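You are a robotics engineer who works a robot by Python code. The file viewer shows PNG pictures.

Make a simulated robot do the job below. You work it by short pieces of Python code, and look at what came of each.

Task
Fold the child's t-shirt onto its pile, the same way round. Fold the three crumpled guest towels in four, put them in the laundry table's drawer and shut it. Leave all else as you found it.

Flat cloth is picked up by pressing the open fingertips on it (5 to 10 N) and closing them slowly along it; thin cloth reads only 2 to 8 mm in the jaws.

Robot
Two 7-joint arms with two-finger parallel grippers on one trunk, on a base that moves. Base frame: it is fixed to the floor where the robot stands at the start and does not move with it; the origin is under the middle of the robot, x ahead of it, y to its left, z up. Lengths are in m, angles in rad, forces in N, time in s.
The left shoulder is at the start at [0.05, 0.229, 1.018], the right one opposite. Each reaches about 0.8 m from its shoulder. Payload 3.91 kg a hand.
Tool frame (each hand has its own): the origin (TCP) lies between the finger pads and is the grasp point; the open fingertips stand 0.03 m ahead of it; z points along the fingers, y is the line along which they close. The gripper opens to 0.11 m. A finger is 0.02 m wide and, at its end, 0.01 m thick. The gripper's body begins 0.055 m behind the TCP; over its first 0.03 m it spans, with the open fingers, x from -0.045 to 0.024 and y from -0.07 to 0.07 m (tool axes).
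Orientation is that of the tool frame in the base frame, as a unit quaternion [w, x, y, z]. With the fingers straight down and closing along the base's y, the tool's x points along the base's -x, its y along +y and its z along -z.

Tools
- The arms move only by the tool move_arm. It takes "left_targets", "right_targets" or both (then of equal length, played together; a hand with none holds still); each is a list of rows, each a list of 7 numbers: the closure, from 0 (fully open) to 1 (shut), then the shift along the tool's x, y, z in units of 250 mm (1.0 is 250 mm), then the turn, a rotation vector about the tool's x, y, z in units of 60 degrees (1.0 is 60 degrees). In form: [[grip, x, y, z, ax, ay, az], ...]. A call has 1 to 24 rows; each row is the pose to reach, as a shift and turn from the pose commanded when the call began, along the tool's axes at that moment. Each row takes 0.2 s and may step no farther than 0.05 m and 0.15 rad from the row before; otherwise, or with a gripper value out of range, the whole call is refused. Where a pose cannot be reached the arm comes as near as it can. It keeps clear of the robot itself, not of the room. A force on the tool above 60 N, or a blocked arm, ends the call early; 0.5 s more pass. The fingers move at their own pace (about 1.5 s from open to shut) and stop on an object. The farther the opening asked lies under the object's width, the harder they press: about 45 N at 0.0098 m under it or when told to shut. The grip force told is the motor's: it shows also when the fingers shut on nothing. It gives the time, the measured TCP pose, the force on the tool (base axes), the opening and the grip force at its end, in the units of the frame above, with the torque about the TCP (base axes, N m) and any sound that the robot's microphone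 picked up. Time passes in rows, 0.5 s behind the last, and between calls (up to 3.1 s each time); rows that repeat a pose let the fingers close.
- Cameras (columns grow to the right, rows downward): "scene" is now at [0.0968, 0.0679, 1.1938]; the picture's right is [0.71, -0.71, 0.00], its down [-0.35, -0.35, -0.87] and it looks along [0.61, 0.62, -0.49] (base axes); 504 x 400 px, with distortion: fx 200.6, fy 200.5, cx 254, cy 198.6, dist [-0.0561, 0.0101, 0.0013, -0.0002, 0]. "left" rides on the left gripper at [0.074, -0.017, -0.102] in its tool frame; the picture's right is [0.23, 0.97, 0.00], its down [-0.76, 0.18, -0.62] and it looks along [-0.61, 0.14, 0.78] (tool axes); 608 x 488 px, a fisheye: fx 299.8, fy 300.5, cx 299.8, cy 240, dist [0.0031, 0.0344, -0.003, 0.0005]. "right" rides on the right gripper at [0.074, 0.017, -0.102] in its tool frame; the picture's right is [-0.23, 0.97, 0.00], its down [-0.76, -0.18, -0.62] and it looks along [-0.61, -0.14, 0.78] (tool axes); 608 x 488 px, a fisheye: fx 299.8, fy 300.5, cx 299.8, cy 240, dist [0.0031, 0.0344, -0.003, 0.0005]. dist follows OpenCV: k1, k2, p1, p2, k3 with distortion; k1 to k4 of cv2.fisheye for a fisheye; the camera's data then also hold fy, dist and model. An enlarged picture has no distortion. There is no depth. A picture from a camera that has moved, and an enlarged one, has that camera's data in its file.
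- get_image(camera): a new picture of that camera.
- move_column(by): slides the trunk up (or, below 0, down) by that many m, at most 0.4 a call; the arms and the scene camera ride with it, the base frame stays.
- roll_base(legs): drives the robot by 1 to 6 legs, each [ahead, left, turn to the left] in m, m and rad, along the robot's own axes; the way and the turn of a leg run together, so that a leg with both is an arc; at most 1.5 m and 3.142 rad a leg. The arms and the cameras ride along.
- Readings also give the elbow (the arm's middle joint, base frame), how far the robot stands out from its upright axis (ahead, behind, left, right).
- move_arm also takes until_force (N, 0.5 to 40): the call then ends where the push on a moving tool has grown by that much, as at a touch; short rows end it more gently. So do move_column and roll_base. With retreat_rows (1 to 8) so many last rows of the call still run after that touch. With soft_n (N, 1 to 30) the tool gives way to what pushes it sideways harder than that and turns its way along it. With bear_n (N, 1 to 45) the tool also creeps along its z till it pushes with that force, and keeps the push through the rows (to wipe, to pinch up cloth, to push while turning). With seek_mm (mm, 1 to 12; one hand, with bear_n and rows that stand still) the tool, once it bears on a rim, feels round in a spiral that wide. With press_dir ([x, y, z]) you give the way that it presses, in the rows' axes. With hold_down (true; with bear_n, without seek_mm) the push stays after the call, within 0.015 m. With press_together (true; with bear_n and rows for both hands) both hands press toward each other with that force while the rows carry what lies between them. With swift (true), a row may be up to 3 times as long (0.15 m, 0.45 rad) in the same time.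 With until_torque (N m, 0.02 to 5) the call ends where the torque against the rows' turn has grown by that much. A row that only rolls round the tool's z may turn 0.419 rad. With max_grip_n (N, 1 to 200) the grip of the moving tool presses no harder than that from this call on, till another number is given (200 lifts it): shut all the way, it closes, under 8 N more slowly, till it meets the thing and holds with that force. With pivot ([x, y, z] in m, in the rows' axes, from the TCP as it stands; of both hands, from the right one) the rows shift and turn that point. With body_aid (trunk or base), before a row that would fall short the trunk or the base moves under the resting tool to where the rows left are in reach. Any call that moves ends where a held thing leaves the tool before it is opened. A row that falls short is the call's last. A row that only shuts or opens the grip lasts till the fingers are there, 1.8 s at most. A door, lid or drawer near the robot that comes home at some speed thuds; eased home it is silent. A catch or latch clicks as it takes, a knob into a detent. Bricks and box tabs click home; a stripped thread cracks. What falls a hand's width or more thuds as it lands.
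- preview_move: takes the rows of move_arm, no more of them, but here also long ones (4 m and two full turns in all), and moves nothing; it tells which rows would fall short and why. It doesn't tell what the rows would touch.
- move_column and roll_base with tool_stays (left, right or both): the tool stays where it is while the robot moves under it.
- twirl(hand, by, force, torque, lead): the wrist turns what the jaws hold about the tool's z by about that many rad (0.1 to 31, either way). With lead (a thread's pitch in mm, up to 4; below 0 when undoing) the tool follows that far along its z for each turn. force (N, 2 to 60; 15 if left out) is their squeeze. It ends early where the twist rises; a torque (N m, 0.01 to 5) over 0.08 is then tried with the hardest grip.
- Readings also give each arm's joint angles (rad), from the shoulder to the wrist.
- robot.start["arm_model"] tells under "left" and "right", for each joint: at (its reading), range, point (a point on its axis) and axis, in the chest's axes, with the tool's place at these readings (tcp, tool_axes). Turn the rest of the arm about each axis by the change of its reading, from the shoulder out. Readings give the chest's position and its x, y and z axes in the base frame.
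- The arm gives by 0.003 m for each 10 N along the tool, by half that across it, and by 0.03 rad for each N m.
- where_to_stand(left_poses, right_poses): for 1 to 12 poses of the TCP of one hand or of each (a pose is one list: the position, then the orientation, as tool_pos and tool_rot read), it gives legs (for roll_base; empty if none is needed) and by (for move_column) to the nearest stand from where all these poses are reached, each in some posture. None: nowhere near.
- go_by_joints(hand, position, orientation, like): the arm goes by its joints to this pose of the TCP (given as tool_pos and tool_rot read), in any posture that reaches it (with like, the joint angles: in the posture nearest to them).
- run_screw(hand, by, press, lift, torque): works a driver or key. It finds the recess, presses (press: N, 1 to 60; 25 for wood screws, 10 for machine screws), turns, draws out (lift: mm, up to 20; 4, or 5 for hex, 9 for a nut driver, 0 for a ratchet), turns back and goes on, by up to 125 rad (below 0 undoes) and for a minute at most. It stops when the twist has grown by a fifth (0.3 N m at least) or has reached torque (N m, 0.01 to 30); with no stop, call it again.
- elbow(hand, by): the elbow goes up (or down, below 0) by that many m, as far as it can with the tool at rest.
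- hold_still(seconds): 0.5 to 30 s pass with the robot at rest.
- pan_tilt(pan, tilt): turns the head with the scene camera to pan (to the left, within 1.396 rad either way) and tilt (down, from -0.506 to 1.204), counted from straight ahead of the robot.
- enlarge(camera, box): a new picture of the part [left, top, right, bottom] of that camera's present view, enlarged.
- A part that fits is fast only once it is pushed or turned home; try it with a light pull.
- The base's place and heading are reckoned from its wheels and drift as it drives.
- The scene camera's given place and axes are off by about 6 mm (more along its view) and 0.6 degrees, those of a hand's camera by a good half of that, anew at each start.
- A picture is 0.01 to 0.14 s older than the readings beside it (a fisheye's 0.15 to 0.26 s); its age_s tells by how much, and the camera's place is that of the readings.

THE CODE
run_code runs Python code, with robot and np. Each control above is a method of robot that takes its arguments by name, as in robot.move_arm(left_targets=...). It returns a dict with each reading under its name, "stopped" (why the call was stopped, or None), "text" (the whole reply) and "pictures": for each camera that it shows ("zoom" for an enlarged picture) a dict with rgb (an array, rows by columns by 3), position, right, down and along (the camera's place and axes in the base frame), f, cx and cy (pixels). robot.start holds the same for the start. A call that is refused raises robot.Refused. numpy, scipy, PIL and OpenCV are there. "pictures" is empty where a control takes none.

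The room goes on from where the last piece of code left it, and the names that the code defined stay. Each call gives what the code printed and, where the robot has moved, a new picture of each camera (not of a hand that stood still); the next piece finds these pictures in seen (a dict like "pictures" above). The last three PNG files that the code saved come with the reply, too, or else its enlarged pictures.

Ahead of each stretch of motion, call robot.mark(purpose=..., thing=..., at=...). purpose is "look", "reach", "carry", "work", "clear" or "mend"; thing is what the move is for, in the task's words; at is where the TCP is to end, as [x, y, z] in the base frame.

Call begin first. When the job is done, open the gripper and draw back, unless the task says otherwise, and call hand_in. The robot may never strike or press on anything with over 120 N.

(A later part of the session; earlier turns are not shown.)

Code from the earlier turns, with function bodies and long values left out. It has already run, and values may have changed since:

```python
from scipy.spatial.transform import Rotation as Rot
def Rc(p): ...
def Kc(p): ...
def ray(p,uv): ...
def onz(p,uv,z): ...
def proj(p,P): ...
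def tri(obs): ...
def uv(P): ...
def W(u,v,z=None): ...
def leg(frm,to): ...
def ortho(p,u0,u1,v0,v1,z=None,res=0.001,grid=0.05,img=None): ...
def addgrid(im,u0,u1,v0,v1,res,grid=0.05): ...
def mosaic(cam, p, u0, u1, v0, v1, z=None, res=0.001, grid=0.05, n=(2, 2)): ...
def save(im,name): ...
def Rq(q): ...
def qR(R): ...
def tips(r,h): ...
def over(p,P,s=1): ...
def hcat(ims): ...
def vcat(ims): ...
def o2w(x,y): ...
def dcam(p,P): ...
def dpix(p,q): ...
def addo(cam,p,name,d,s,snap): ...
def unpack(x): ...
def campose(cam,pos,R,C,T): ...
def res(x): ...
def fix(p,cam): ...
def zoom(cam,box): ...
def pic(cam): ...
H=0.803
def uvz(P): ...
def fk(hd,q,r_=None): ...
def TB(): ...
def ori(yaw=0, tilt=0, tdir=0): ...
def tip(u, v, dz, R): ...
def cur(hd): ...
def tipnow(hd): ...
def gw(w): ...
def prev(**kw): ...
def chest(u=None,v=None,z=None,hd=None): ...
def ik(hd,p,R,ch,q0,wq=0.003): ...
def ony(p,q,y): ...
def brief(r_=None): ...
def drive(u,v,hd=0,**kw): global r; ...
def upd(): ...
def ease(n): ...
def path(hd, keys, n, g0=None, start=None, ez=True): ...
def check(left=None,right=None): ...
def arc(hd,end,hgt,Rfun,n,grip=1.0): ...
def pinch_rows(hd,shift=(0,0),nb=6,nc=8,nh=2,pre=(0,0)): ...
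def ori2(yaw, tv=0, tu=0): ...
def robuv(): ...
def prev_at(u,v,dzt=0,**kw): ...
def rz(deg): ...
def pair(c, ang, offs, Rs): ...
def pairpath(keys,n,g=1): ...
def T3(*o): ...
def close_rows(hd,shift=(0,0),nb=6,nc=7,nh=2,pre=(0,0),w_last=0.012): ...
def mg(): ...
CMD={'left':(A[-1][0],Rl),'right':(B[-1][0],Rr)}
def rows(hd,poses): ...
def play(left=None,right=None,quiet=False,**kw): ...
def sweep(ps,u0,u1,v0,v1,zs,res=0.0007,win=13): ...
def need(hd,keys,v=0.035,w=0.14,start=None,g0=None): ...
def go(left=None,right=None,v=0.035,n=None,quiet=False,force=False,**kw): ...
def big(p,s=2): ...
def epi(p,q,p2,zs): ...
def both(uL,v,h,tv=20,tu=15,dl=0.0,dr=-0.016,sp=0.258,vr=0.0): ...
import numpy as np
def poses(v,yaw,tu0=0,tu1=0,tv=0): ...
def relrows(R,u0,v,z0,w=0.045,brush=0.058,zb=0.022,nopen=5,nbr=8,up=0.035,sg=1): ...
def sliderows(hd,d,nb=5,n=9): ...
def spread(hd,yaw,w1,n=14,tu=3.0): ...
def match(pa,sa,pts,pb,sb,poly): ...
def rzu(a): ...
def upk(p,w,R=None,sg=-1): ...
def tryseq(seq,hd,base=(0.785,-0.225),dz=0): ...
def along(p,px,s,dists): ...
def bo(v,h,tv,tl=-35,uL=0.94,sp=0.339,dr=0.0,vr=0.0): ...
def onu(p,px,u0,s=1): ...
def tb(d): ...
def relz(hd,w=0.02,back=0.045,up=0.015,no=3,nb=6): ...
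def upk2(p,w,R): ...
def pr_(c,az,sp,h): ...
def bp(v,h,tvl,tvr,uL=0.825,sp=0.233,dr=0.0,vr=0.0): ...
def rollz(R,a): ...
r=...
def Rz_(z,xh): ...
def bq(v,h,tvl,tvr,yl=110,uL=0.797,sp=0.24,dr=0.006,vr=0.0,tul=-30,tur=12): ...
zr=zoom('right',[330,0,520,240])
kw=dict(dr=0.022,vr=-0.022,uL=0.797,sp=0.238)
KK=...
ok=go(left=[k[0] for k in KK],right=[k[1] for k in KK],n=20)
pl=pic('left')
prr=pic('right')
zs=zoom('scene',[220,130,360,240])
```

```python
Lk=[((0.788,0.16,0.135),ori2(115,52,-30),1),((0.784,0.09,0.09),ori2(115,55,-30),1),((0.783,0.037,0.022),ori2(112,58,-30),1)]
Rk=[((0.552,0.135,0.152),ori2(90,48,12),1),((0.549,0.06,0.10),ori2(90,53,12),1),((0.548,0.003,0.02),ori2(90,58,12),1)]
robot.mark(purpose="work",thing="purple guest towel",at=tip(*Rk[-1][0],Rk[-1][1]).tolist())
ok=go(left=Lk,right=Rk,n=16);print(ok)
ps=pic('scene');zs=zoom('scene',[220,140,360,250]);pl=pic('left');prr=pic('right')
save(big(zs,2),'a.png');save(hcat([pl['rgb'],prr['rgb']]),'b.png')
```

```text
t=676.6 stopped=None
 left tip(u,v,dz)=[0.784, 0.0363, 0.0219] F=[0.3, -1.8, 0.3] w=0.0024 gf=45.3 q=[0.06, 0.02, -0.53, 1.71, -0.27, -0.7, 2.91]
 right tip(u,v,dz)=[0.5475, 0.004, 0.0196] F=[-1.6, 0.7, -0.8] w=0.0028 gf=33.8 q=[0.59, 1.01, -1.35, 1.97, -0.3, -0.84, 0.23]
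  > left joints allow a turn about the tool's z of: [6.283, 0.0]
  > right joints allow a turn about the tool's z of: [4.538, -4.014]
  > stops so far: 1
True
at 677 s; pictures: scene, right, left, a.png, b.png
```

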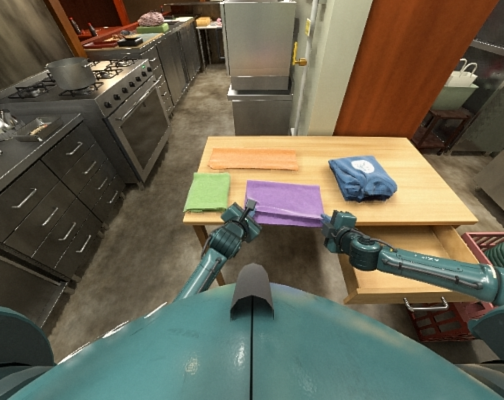

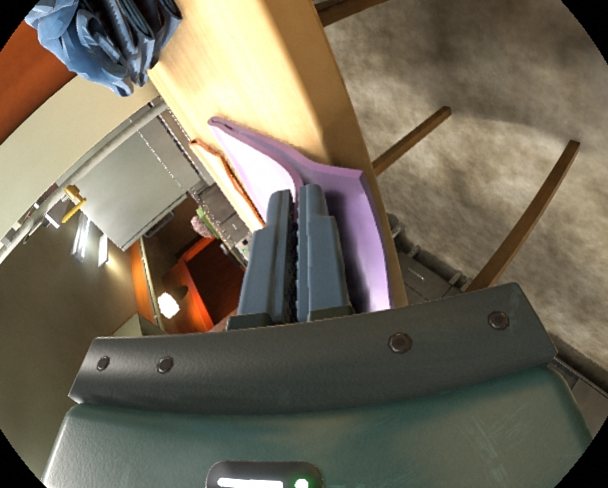

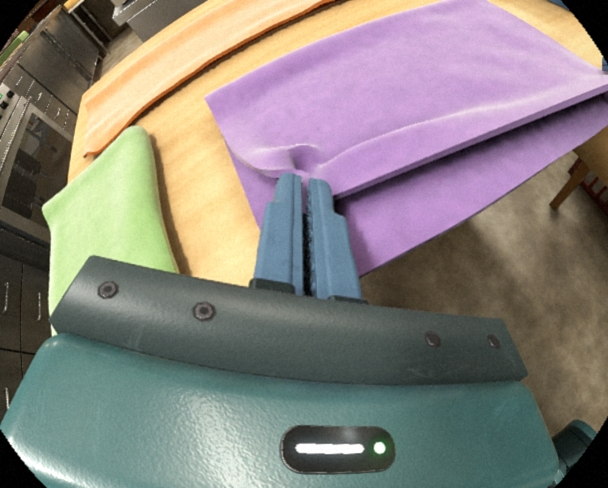

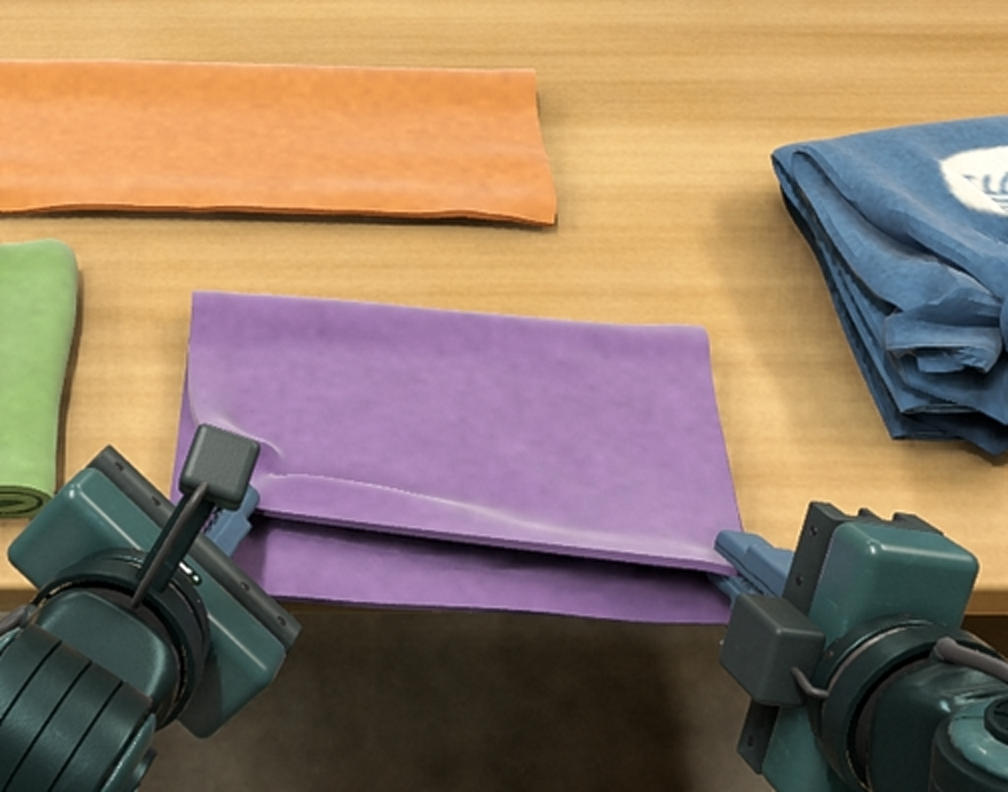

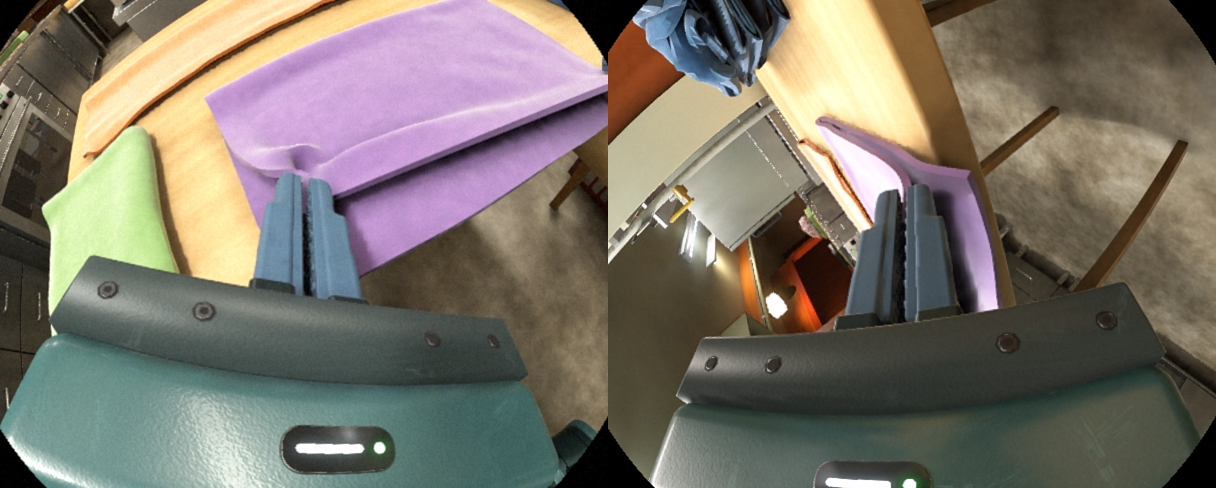

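```python
print('fold',np.round(uv(onz(zs,np.array([[193,293],[450,313],[707,327]])/2,H+0.007)),4))
print('hem',np.round(uv(onz(zs,np.array([[280,597],[450,608],[720,623]])/2,H+0.002)),4))
print('top edge',np.round(uv(onz(zs,np.array([[262,513],[450,537],[715,570]])/2,H+0.026)),4))
zr=zoom('right',[190,90,410,320]);zl=zoom('left',[190,80,410,300])
save(hcat([zl['rgb'],zr['rgb']]),'a.png')
```

```text
fold [[0.8029 0.1943]
 [0.6613 0.1762]
 [0.5232 0.1632]]
hem [[ 0.7587 -0.007 ]
 [ 0.6801 -0.014 ]
 [ 0.5575 -0.0236]]
top edge [[ 0.7666  0.024 ]
 [ 0.6802  0.009 ]
 [ 0.5627 -0.011 ]]
at 677 s; pictures: a.png
```

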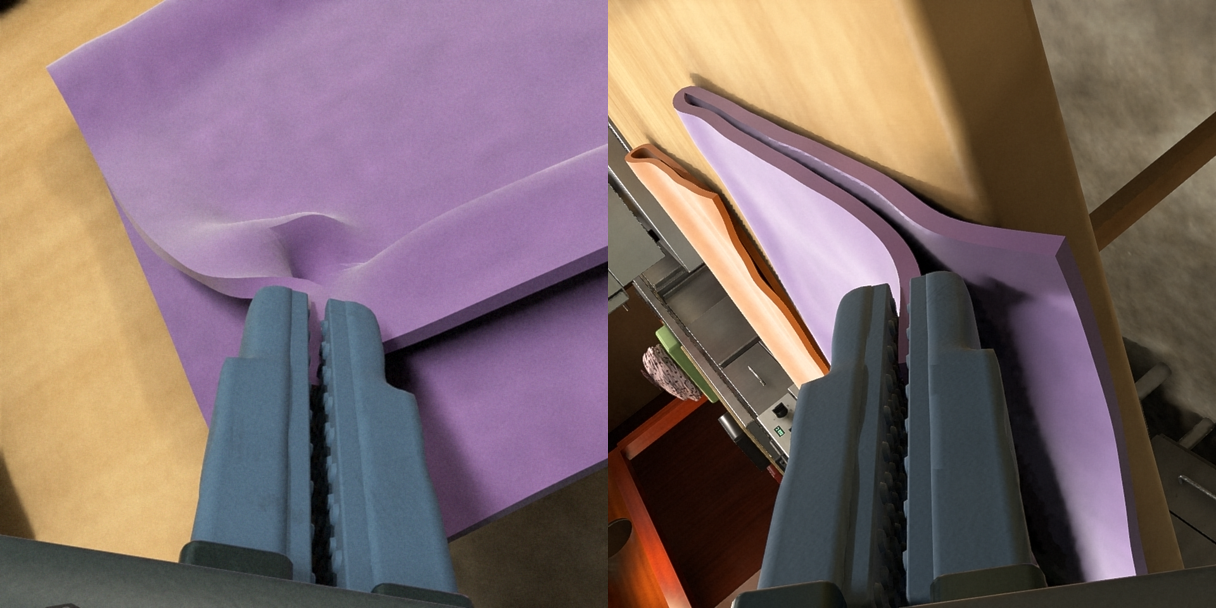

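```python
RLc=ori2(110,58,-30);RRc=cur('right')[1]
robot.mark(purpose="work",thing="purple guest towel",at=tip(0.785,0.021,0.02,RLc).tolist())
go(left=[((0.785,0.021,0.02),RLc,1)],right=[((0.5485,0.0,0.018),RRc,1)],n=4,quiet=True)
A=relz('left',w=0.022,back=0.05,up=0.02);B=relz('right',w=0.02,back=0.05,up=0.02)
robot.mark(purpose="clear",thing="purple guest towel",at=B[-1][0].tolist())
if check(A,B): play(A,B)
ps=pic('scene');zs=zoom('scene',[220,140,360,250]);pl=pic('left');prr=pic('right')
save(big(zs,2),'a.png');save(hcat([pl['rgb'],prr['rgb']]),'b.png')
```

```text
every row is in reach
t=680.6 stopped=None
 left tip(u,v,dz)=[0.8034, -0.0173, 0.0663] F=[0.1, -0.2, 0.0] w=0.0217 gf=0.0 q=[-0.06, 0.12, -0.58, 2.02, -0.29, -0.87, 2.89]
 right tip(u,v,dz)=[0.5412, -0.0382, 0.0689] F=[-0.9, -1.4, -0.6] w=0.0199 gf=0.1 q=[0.57, 1.16, -1.32, 2.22, -0.28, -0.94, 0.22]
  > left joints allow a turn about the tool's z of: [6.283, 0.0]
  > right joints allow a turn about the tool's z of: [4.538, -3.84]
  > stops so far: 1
at 681 s; pictures: scene, right, left, a.png, b.png
```

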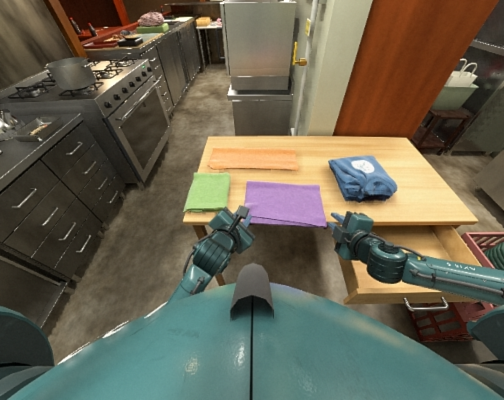

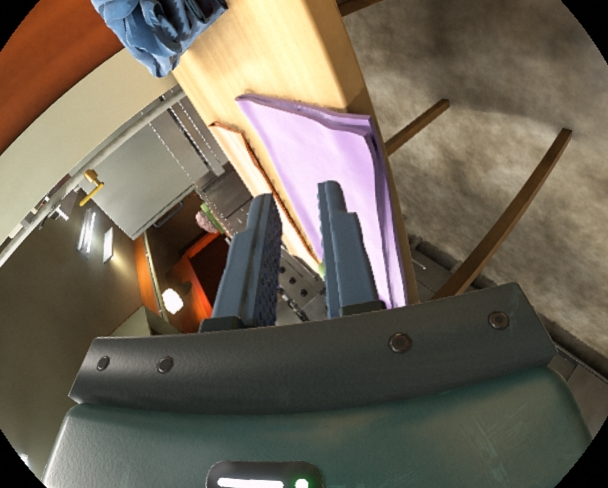

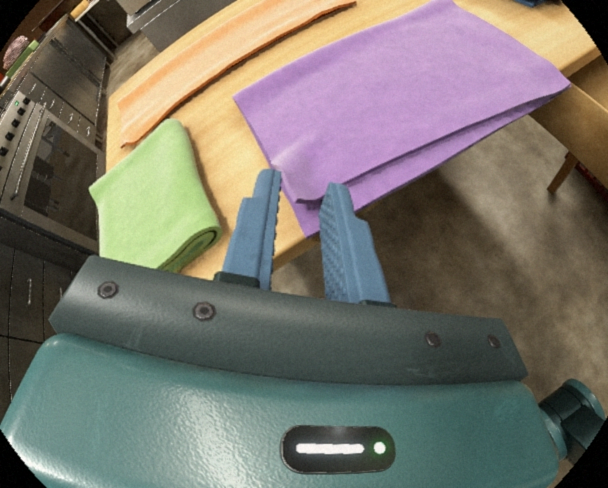

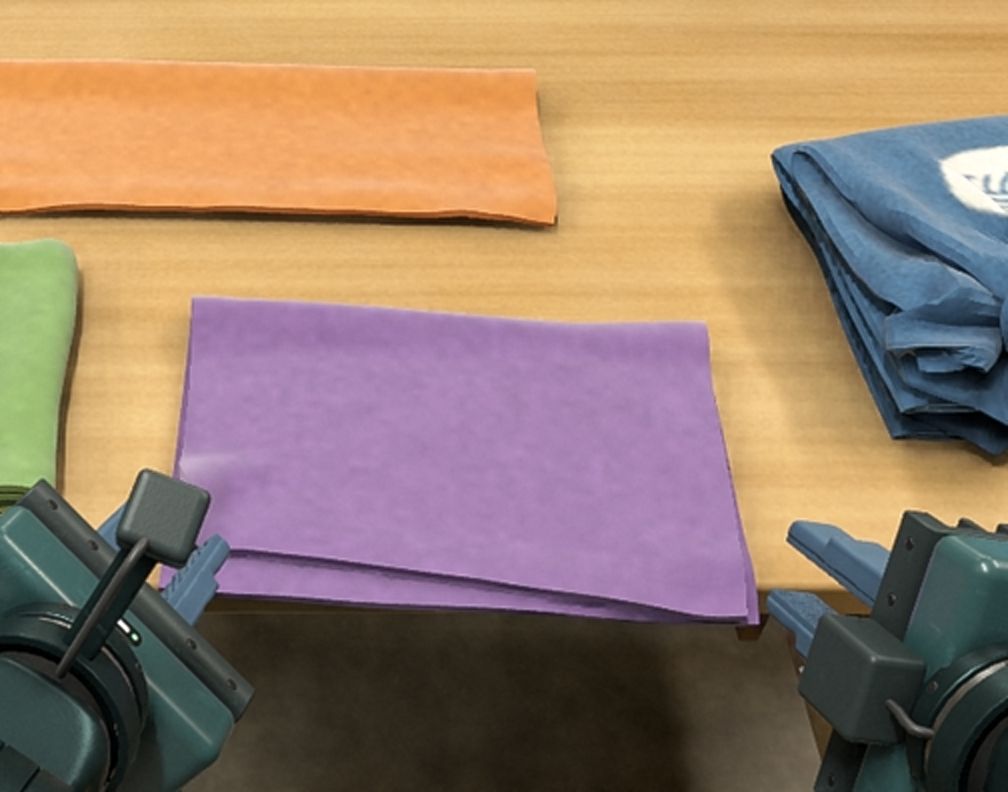

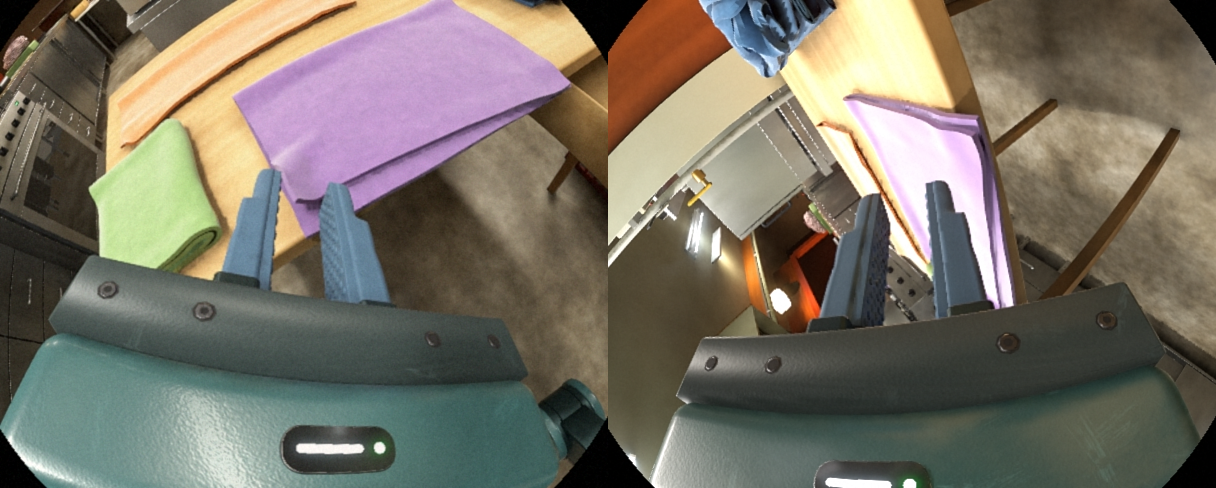

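```python
m=mosaic('scene',ps,0.48,0.88,-0.05,0.25,z=H+0.006,res=0.0004,grid=0.02,n=(2,2));save(m,'a.png')
m=mosaic('left',pl,0.48,0.88,-0.05,0.25,z=H+0.006,res=0.0004,grid=0.02,n=(2,2));save(m,'b.png')
```

```text
at 681 s; pictures: a.png, b.png
```

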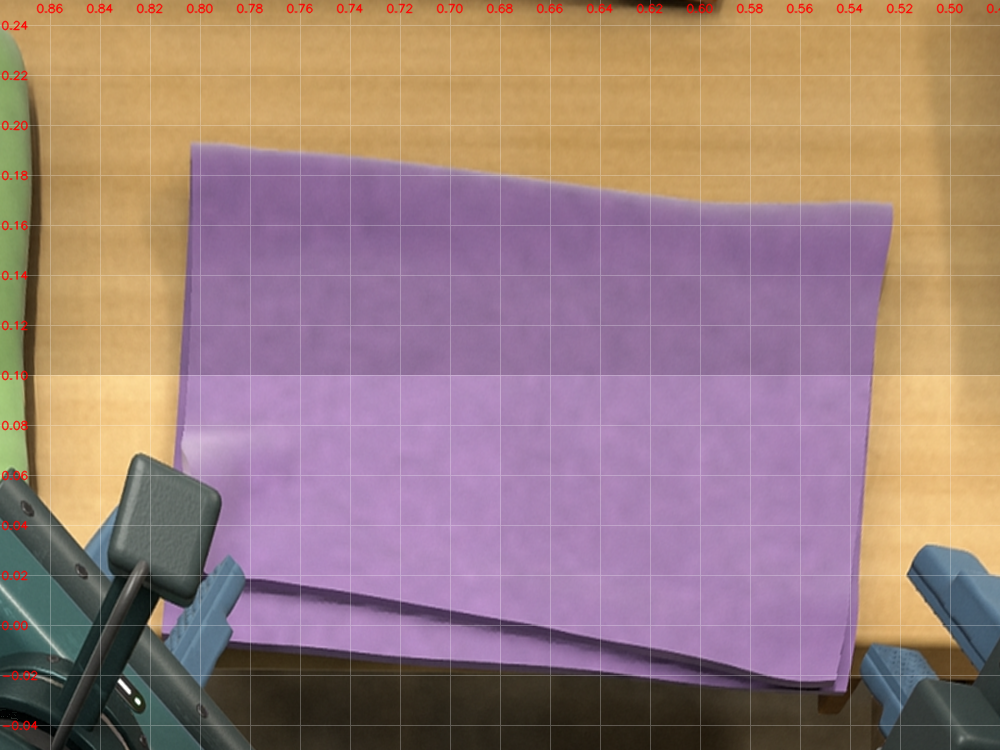

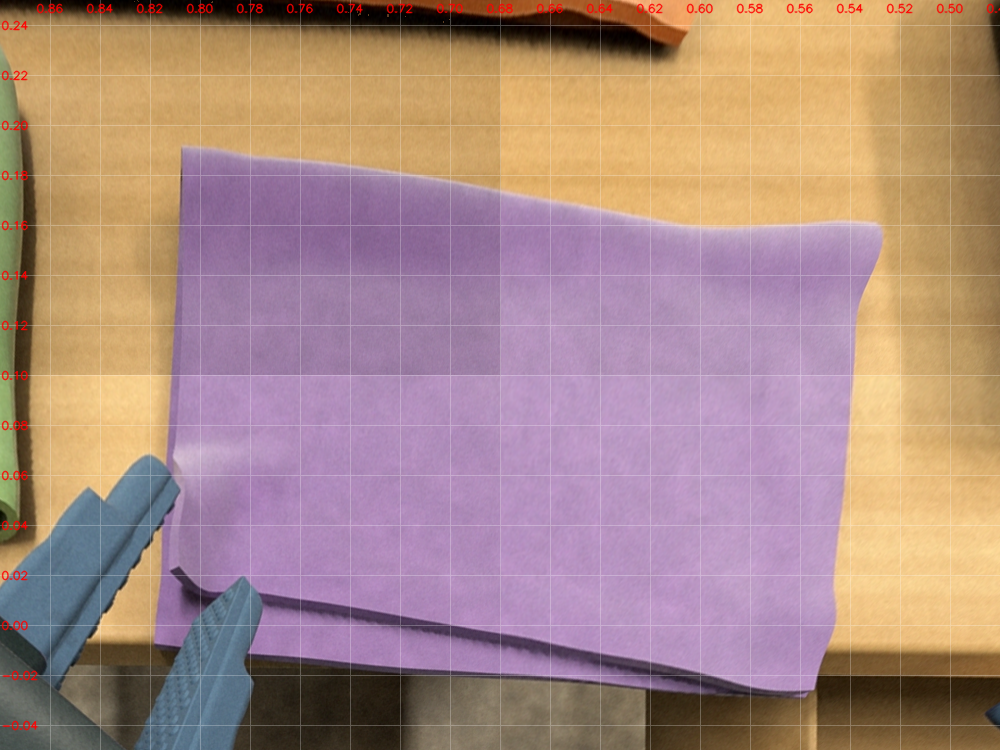

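```python
ru=robuv();dv=-0.31-ru[1];du=0.775-ru[0];print(ru,du,dv)
RLp=ori2(-179.9,-2,0);RRp=ori2(-4,8,0)
PL=np.array([0.668,0.155,0.0]);PR=np.array([0.677,0.023,0.0])
off=np.array([-du,-dv,0.075])
Lk=[((0.80,-0.02,0.10),ori2(30,40,-25),gw(0.03)),((0.75,-0.025,0.11),ori2(-75,15,-12),gw(0.04)),(PL+off,RLp,gw(0.045))]
Rk=[((0.57,-0.11,0.09),ori2(50,35,10),gw(0.035)),(PR+off,RRp,gw(0.045))]
n=24;A=path('left',Lk,n);B=path('right',Rk,n)
print(max(Rot.from_matrix(A[i][1].T@A[i+1][1]).magnitude() for i in range(n-1)))
check(A,B)
```

```text
[ 0.7715 -0.4963] 0.0034814166590559914 0.1863485834755519
0.2778683620750114
left hand would fall short: row 14, 15, 16, 17, 18, 19, 20, 21, 22, 23, 24 (row 14: the arm would meet the robot's body; short by 0.006 m and 3.072 rad; another posture of the arm reaches the last pose; with body_aid the robot looks for a place from which the rows are in reach)
at 681 s; pictures: scene
```

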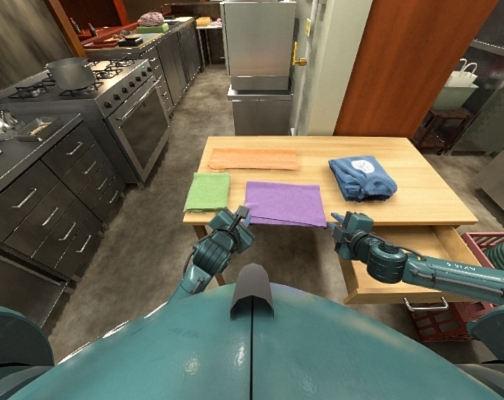

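```python
def rows(hd,poses):
    p0,R0=CMD.get(hd) or cur(hd);out=[];last=np.zeros(3)
    for p,R,g in poses:
        w=Rot.from_matrix(R0.T@R).as_rotvec();a=np.linalg.norm(w)
        if a>1e-6:
            w2=w*(a-2*np.pi)/a
            if np.linalg.norm(w2-last)<np.linalg.norm(w-last): w=w2
        last=w
        out.append([float(g),*((R0.T@(p-p0))/0.25).tolist(),*(w/np.radians(60)).tolist()])
    return out
print(np.round(np.array(rows('left',A))[:,4:],2)[10:])
check(A,B)
check(A[:12],B[:12])
```

```text
[[-0.52  0.44  2.15]
 [-0.58  0.57  2.37]
 [-0.64  0.71  2.6 ]
 [-0.7   0.87  2.81]
 [-0.74  1.04  3.01]
 [-0.66  1.33  3.16]
 [-0.56  1.63  3.26]
 [-0.44  1.95  3.33]
 [-0.29  2.27  3.34]
 [-0.12  2.6   3.3 ]
 [ 0.07  2.92  3.21]
 [ 0.26  3.22  3.07]
 [ 0.46  3.49  2.89]
 [ 0.64  3.71  2.7 ]]
every row is in reach
every row is in reach
at 681 s; pictures: scene
```

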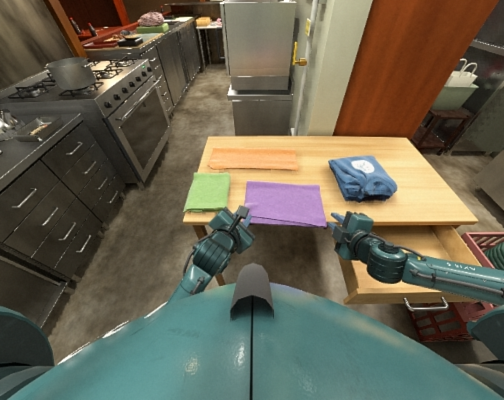

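```python
robot.mark(purpose="reach",thing="purple guest towel",at=tip(*(PL+[0,0,0.075]),RLp).tolist())
play(A,B,swift=True)
if r['stopped'] is None and 'out of reach' not in r['text']:
    print('elbows',uvz(r['left_elbow'])[0]-[0,0,H],uvz(r['right_elbow'])[0]-[0,0,H])
```

```text
t=685.8 stopped=None
 left tip(u,v,dz)=[0.6645, -0.0312, 0.0761] F=[0.1, -0.4, 0.3] w=0.0451 gf=0.1 q=[1.33, -0.14, -1.57, 1.06, 1.38, -1.5, -1.93]
 right tip(u,v,dz)=[0.6739, -0.1627, 0.0752] F=[0.1, -0.1, 0.4] w=0.0444 gf=0.1 q=[0.81, 0.58, -1.2, 2.24, 0.87, -1.86, 1.49]
  > left joints allow a turn about the tool's z of: [1.047, -5.061]
  > right joints allow a turn about the tool's z of: [1.571, -4.887]
  > stops so far: 1
elbows [ 0.9385 -0.1463  0.325 ] [ 0.3894 -0.2418  0.2149]
at 686 s; pictures: scene, right, left
```

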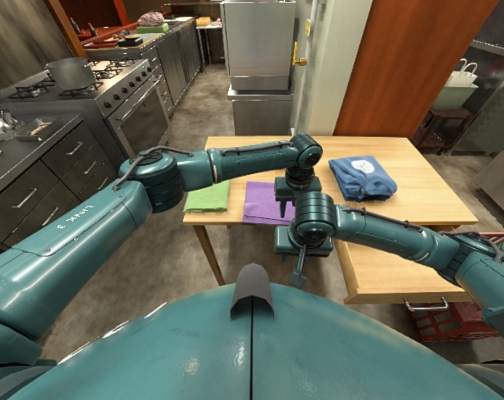

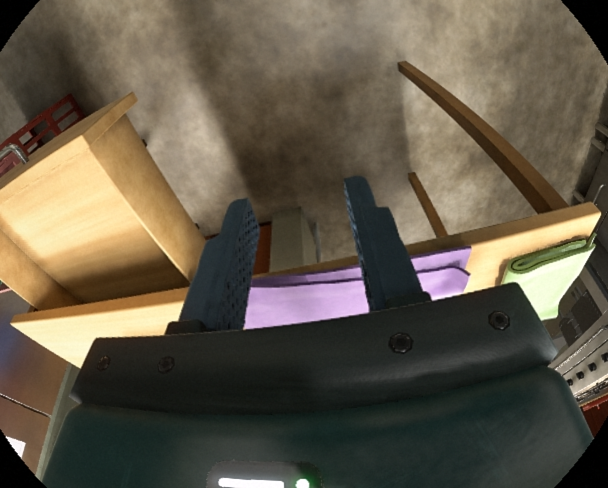

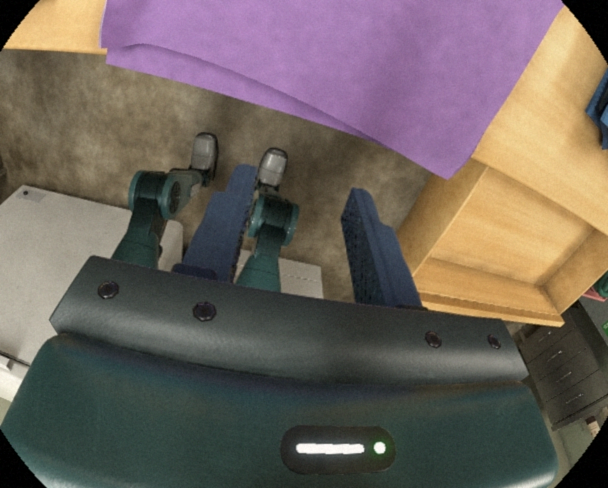

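```python
drive(0.775,-0.31);brief()
ps=pic('scene');pl=pic('left');prr=pic('right')
m=mosaic('scene',ps,0.48,0.88,-0.05,0.25,z=H+0.007,res=0.0004,grid=0.02,n=(2,2));save(m,'a.png')
m=mosaic('left',pl,0.48,0.88,-0.05,0.25,z=H+0.007,res=0.0004,grid=0.02,n=(2,2));save(m,'b.png')
m=mosaic('right',prr,0.48,0.88,-0.05,0.25,z=H+0.007,res=0.0004,grid=0.02,n=(2,2));save(m,'c.png')
```

```text
robot [[ 0.7747 -0.3069]] -0.0003660838153895507 None
t=687.6 stopped=None
 left tip(u,v,dz)=[0.6671, 0.1553, 0.0755] F=[0.2, -0.6, 0.2] w=0.0451 gf=0.1 q=[1.33, -0.14, -1.57, 1.06, 1.38, -1.5, -1.92]
 right tip(u,v,dz)=[0.6764, 0.0227, 0.075] F=[-0.3, -0.2, 0.3] w=0.0444 gf=0.0 q=[0.81, 0.58, -1.2, 2.25, 0.87, -1.86, 1.49]
  > stops so far: 1
at 688 s; pictures: scene, right, left, a.png, b.png, c.png
```

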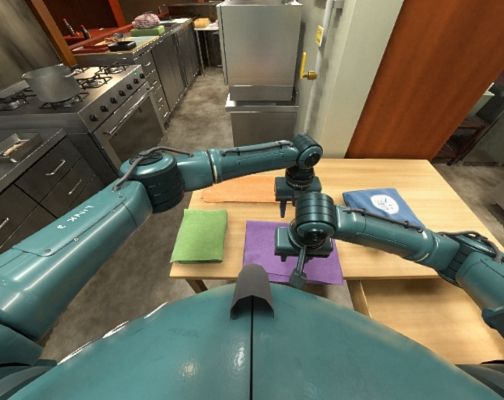

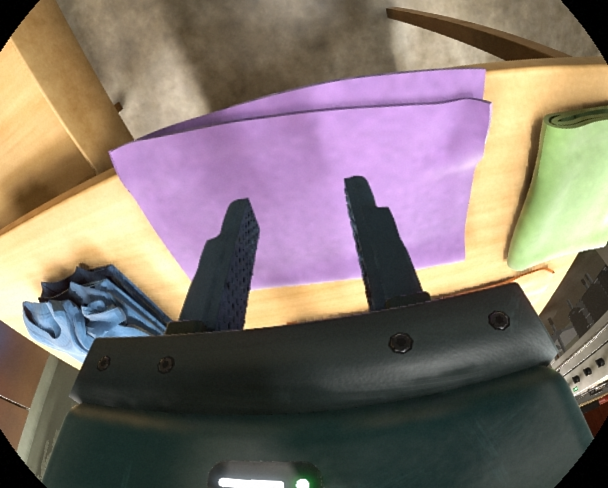

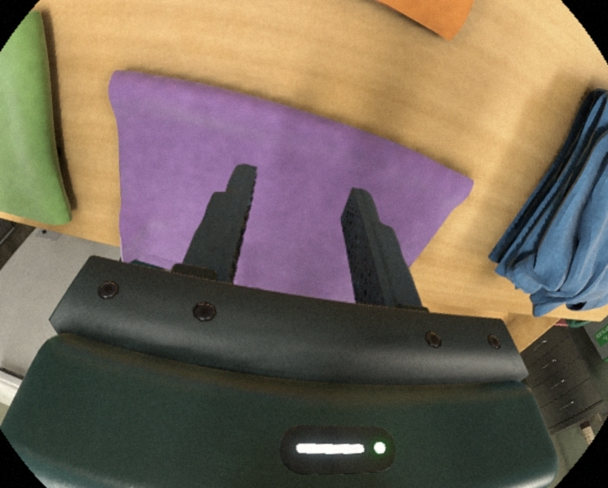

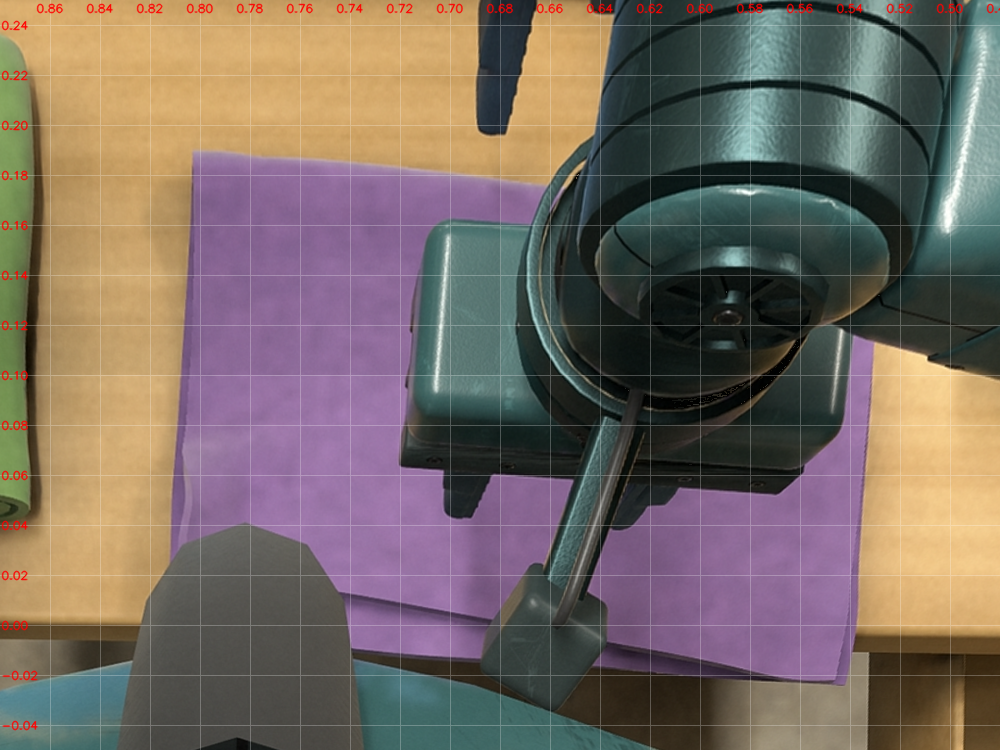

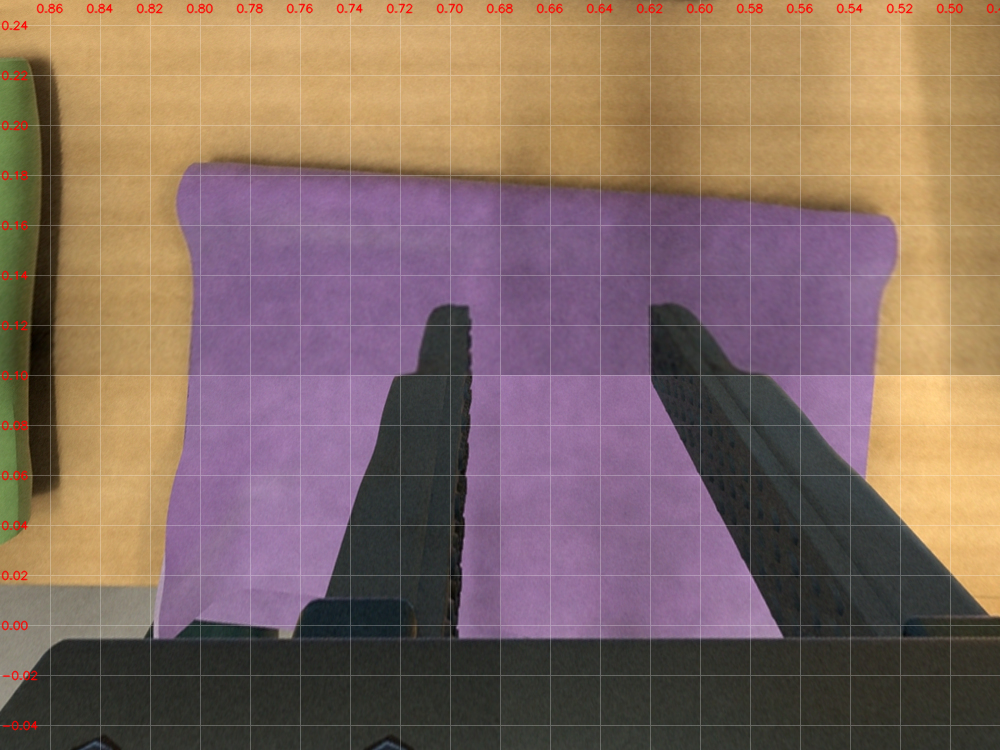

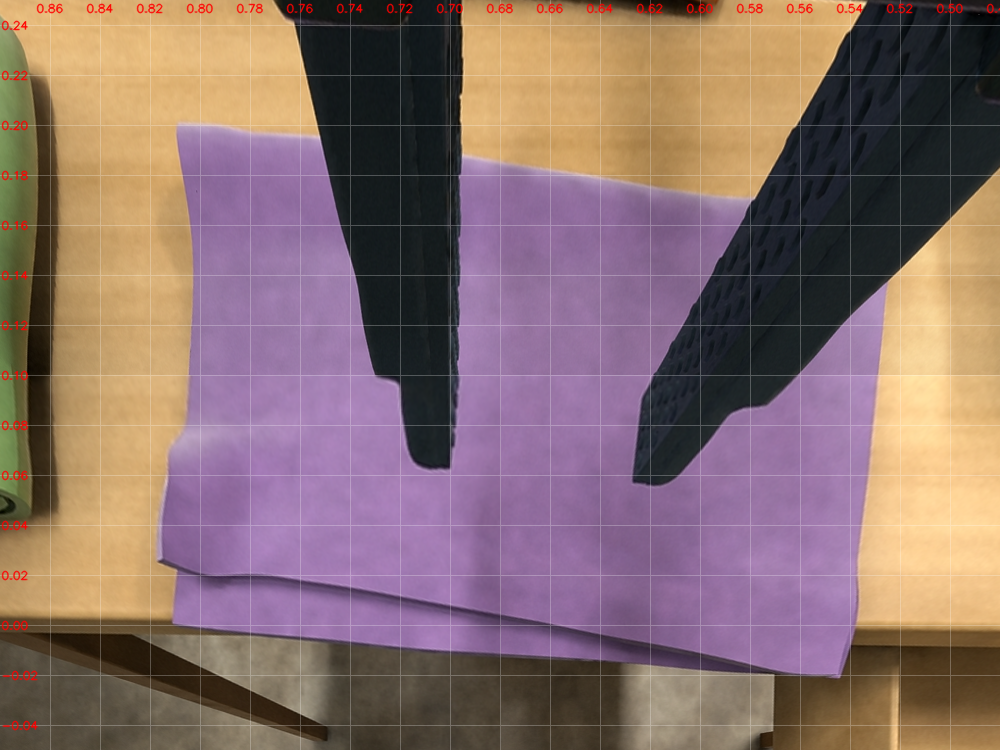

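```python
PL=np.array([0.665,0.153,0.02]);PR=np.array([0.6735,0.022,0.02]);RRp=ori2(-4,5,0)
robot.mark(purpose="reach",thing="purple guest towel",at=tip(*PL,RLp).tolist())
ok=go(left=[(PL,RLp,gw(0.045))],right=[(PR,RRp,gw(0.045))],n=5,quiet=True);print(ok)
if ok:
    A=close_rows('left');B=close_rows('right')
    play(A,B,bear_n=7)
    ps=pic('scene');pl=pic('left');prr=pic('right')
    save(hcat([pl['rgb'],prr['rgb']]),'b.png')
```

```text
True
t=694.4 stopped=None
 left tip(u,v,dz)=[0.6646, 0.1519, 0.0049] F=[-1.6, -0.7, 6.0] w=0.0073 gf=37.9 q=[1.21, -0.19, -1.62, 0.93, 1.31, -1.39, -1.99]
 right tip(u,v,dz)=[0.6743, 0.024, 0.006] F=[-0.1, 0.6, 6.6] w=0.0088 gf=24.6 q=[0.76, 0.62, -1.32, 2.1, 0.8, -1.65, 1.43]
  > left joints allow a turn about the tool's z of: [0.873, -5.236]
  > right joints allow a turn about the tool's z of: [2.269, -5.061]
  > stops so far: 1
at 694 s; pictures: scene, right, left, b.png
```

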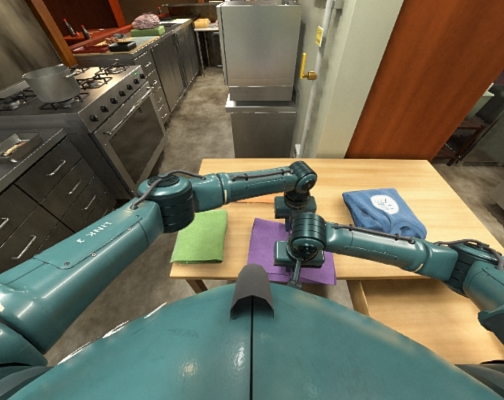

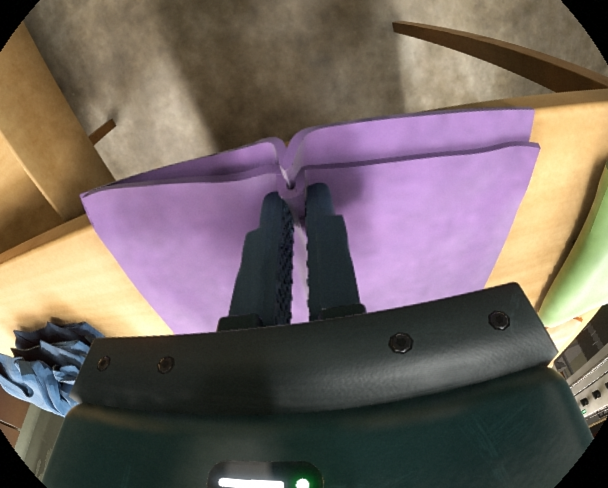

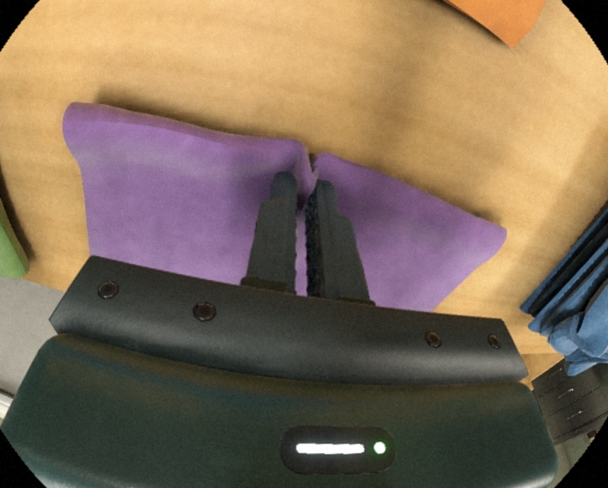

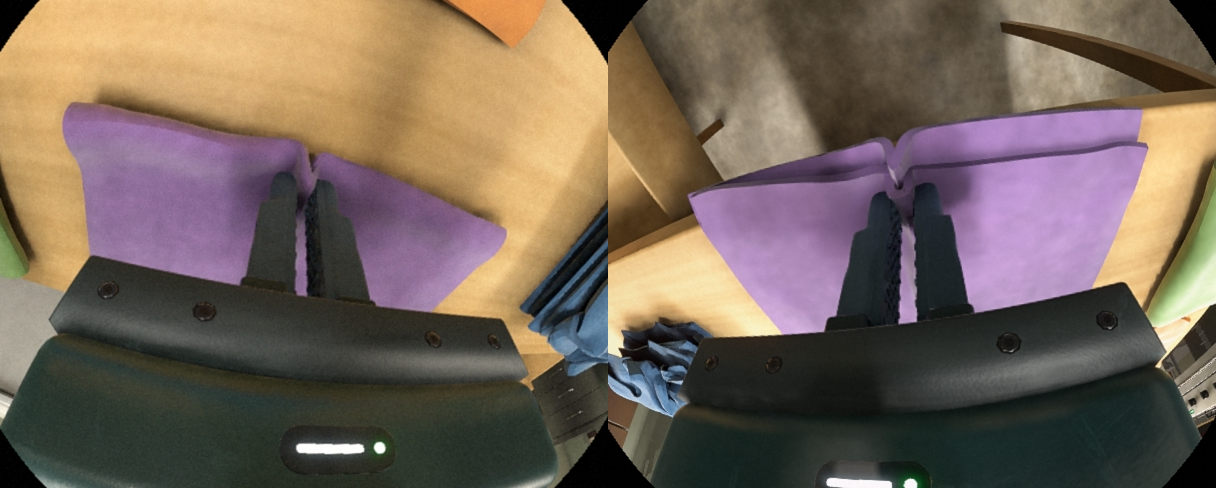

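```python
def pairk(c,az,sp,h,tl=(0,0),tr=(0,0),yl0=-180,yr0=0):
    # az: direction from right hand to left hand, 0 = +v, 90 = +u
    d=np.array([np.sin(np.radians(az)),np.cos(np.radians(az))])*sp/2
    return ((c[0]+d[0],c[1]+d[1],h),ori2(yl0+az,*tl),1),((c[0]-d[0],c[1]-d[1],h),ori2(yr0+az,*tr),1)
tl,tr=tipnow('left'),tipnow('right');c=(tl+tr)[:2]/2;sp=np.linalg.norm((tl-tr)[:2])+0.002;print(c,sp)
KK=[pairk(c,-4,sp,0.07,(0,0),(8,0),yl0=-176),pairk(c,-2,sp,0.135,(2,0),(12,0),yl0=-177),pairk(c,45,sp,0.165,(6,-4),(13,4)),pairk(c,90,sp,0.17,(12,-5),(12,5))]
robot.mark(purpose="carry",thing="purple guest towel",at=tip(*KK[-1][0][0],KK[-1][0][1]).tolist())
ok=go(left=[k[0] for k in KK],right=[k[1] for k in KK],n=24);print(ok)
ps=pic('scene');pl=pic('left');prr=pic('right')
save(big(ps,2),'a.png');save(hcat([pl['rgb'],prr['rgb']]),'b.png')
```

```text
[0.6695 0.0879] 0.13018683213888127
t=700.4 stopped=None
 left tip(u,v,dz)=[0.7343, 0.0884, 0.1664] F=[0.2, -0.5, 0.0] w=0.0053 gf=37.2 q=[1.33, 0.21, -1.39, 1.88, 1.17, -1.7, 0.04]
 right tip(u,v,dz)=[0.6038, 0.087, 0.1665] F=[-0.3, -0.7, -0.4] w=0.0077 gf=19.6 q=[1.35, 0.94, -1.38, 2.24, 1.3, -1.53, -0.29]
  > left joints allow a turn about the tool's z of: [3.142, -3.142]
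  > right joints allow a turn about the tool's z of: [3.316, -2.618]
  > stops so far: 1
True
at 700 s; pictures: scene, right, left, a.png, b.png
```

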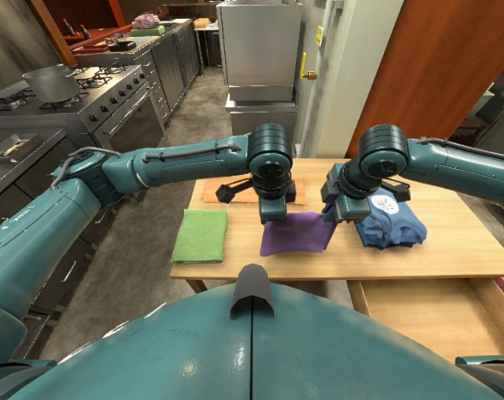

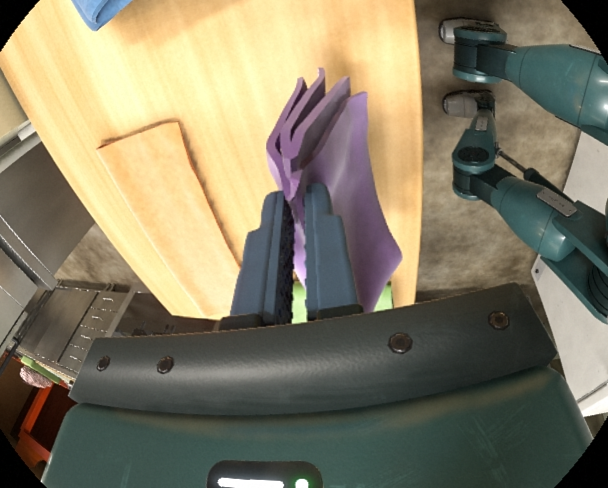

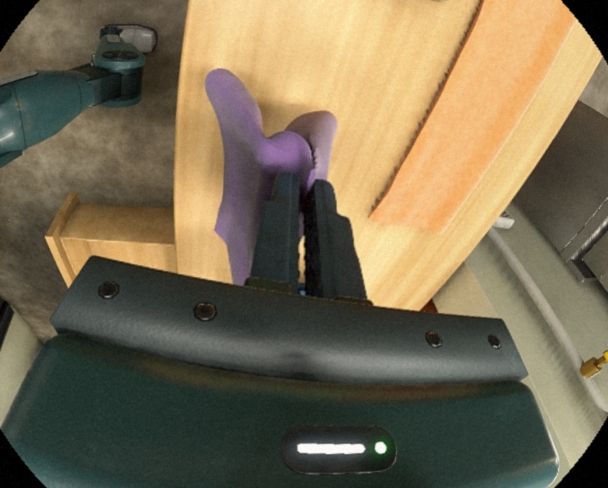

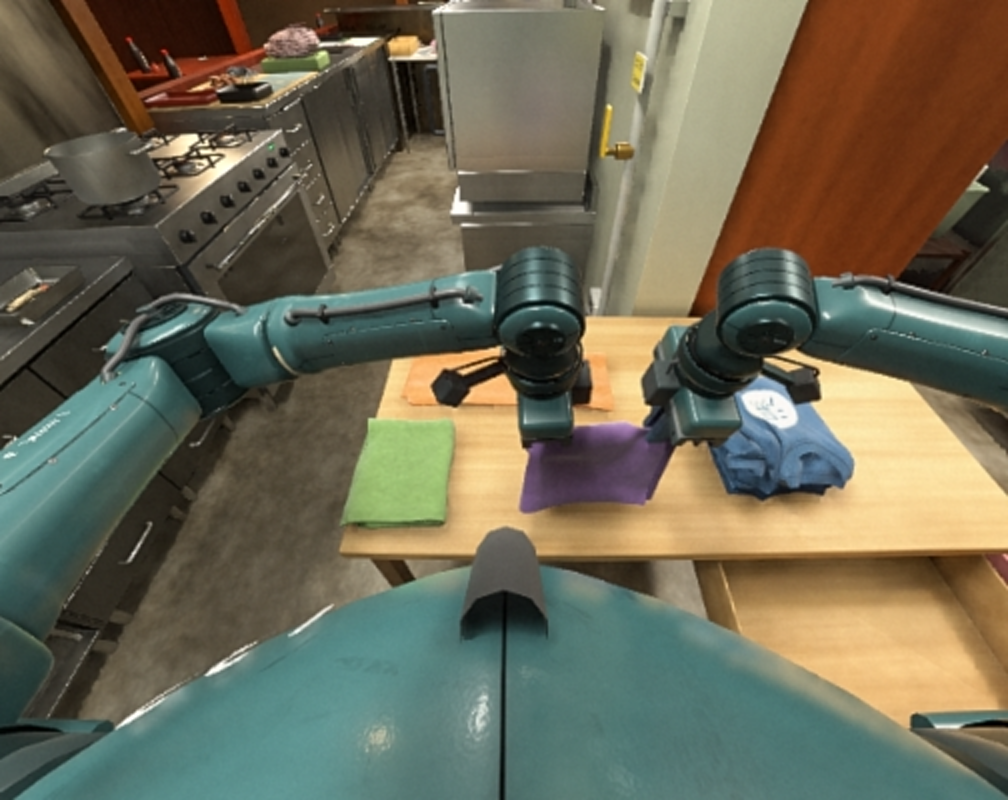

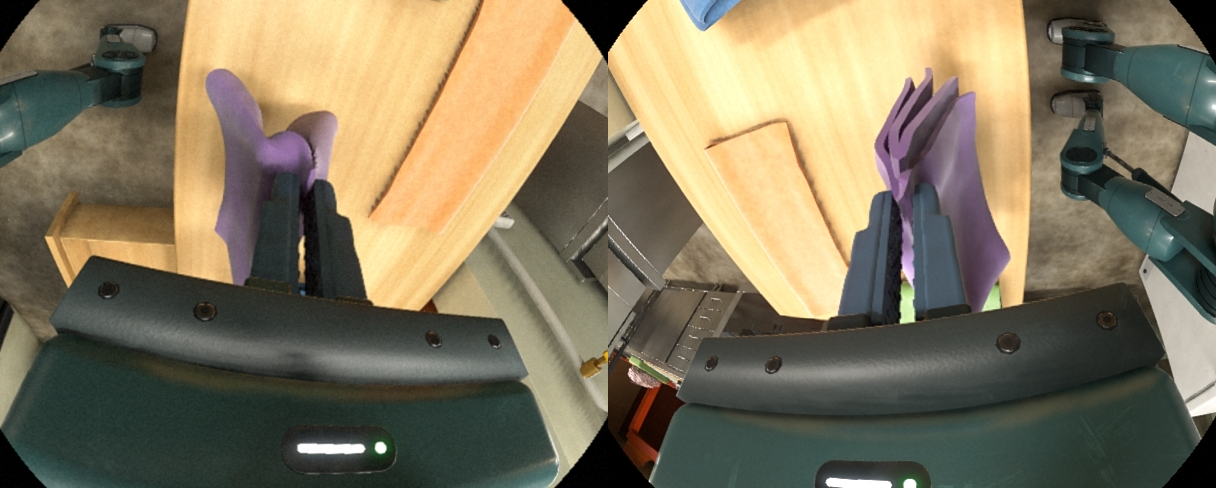

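```python
zs=zoom('scene',[250,195,350,270]);zl=zoom('left',[170,50,370,280]);zr=zoom('right',[240,50,430,310])
save(big(zs,2),'a.png');save(big(zl,2),'b.png');save(big(zr,2),'c.png')
```

```text
at 701 s; pictures: a.png, b.png, c.png
```

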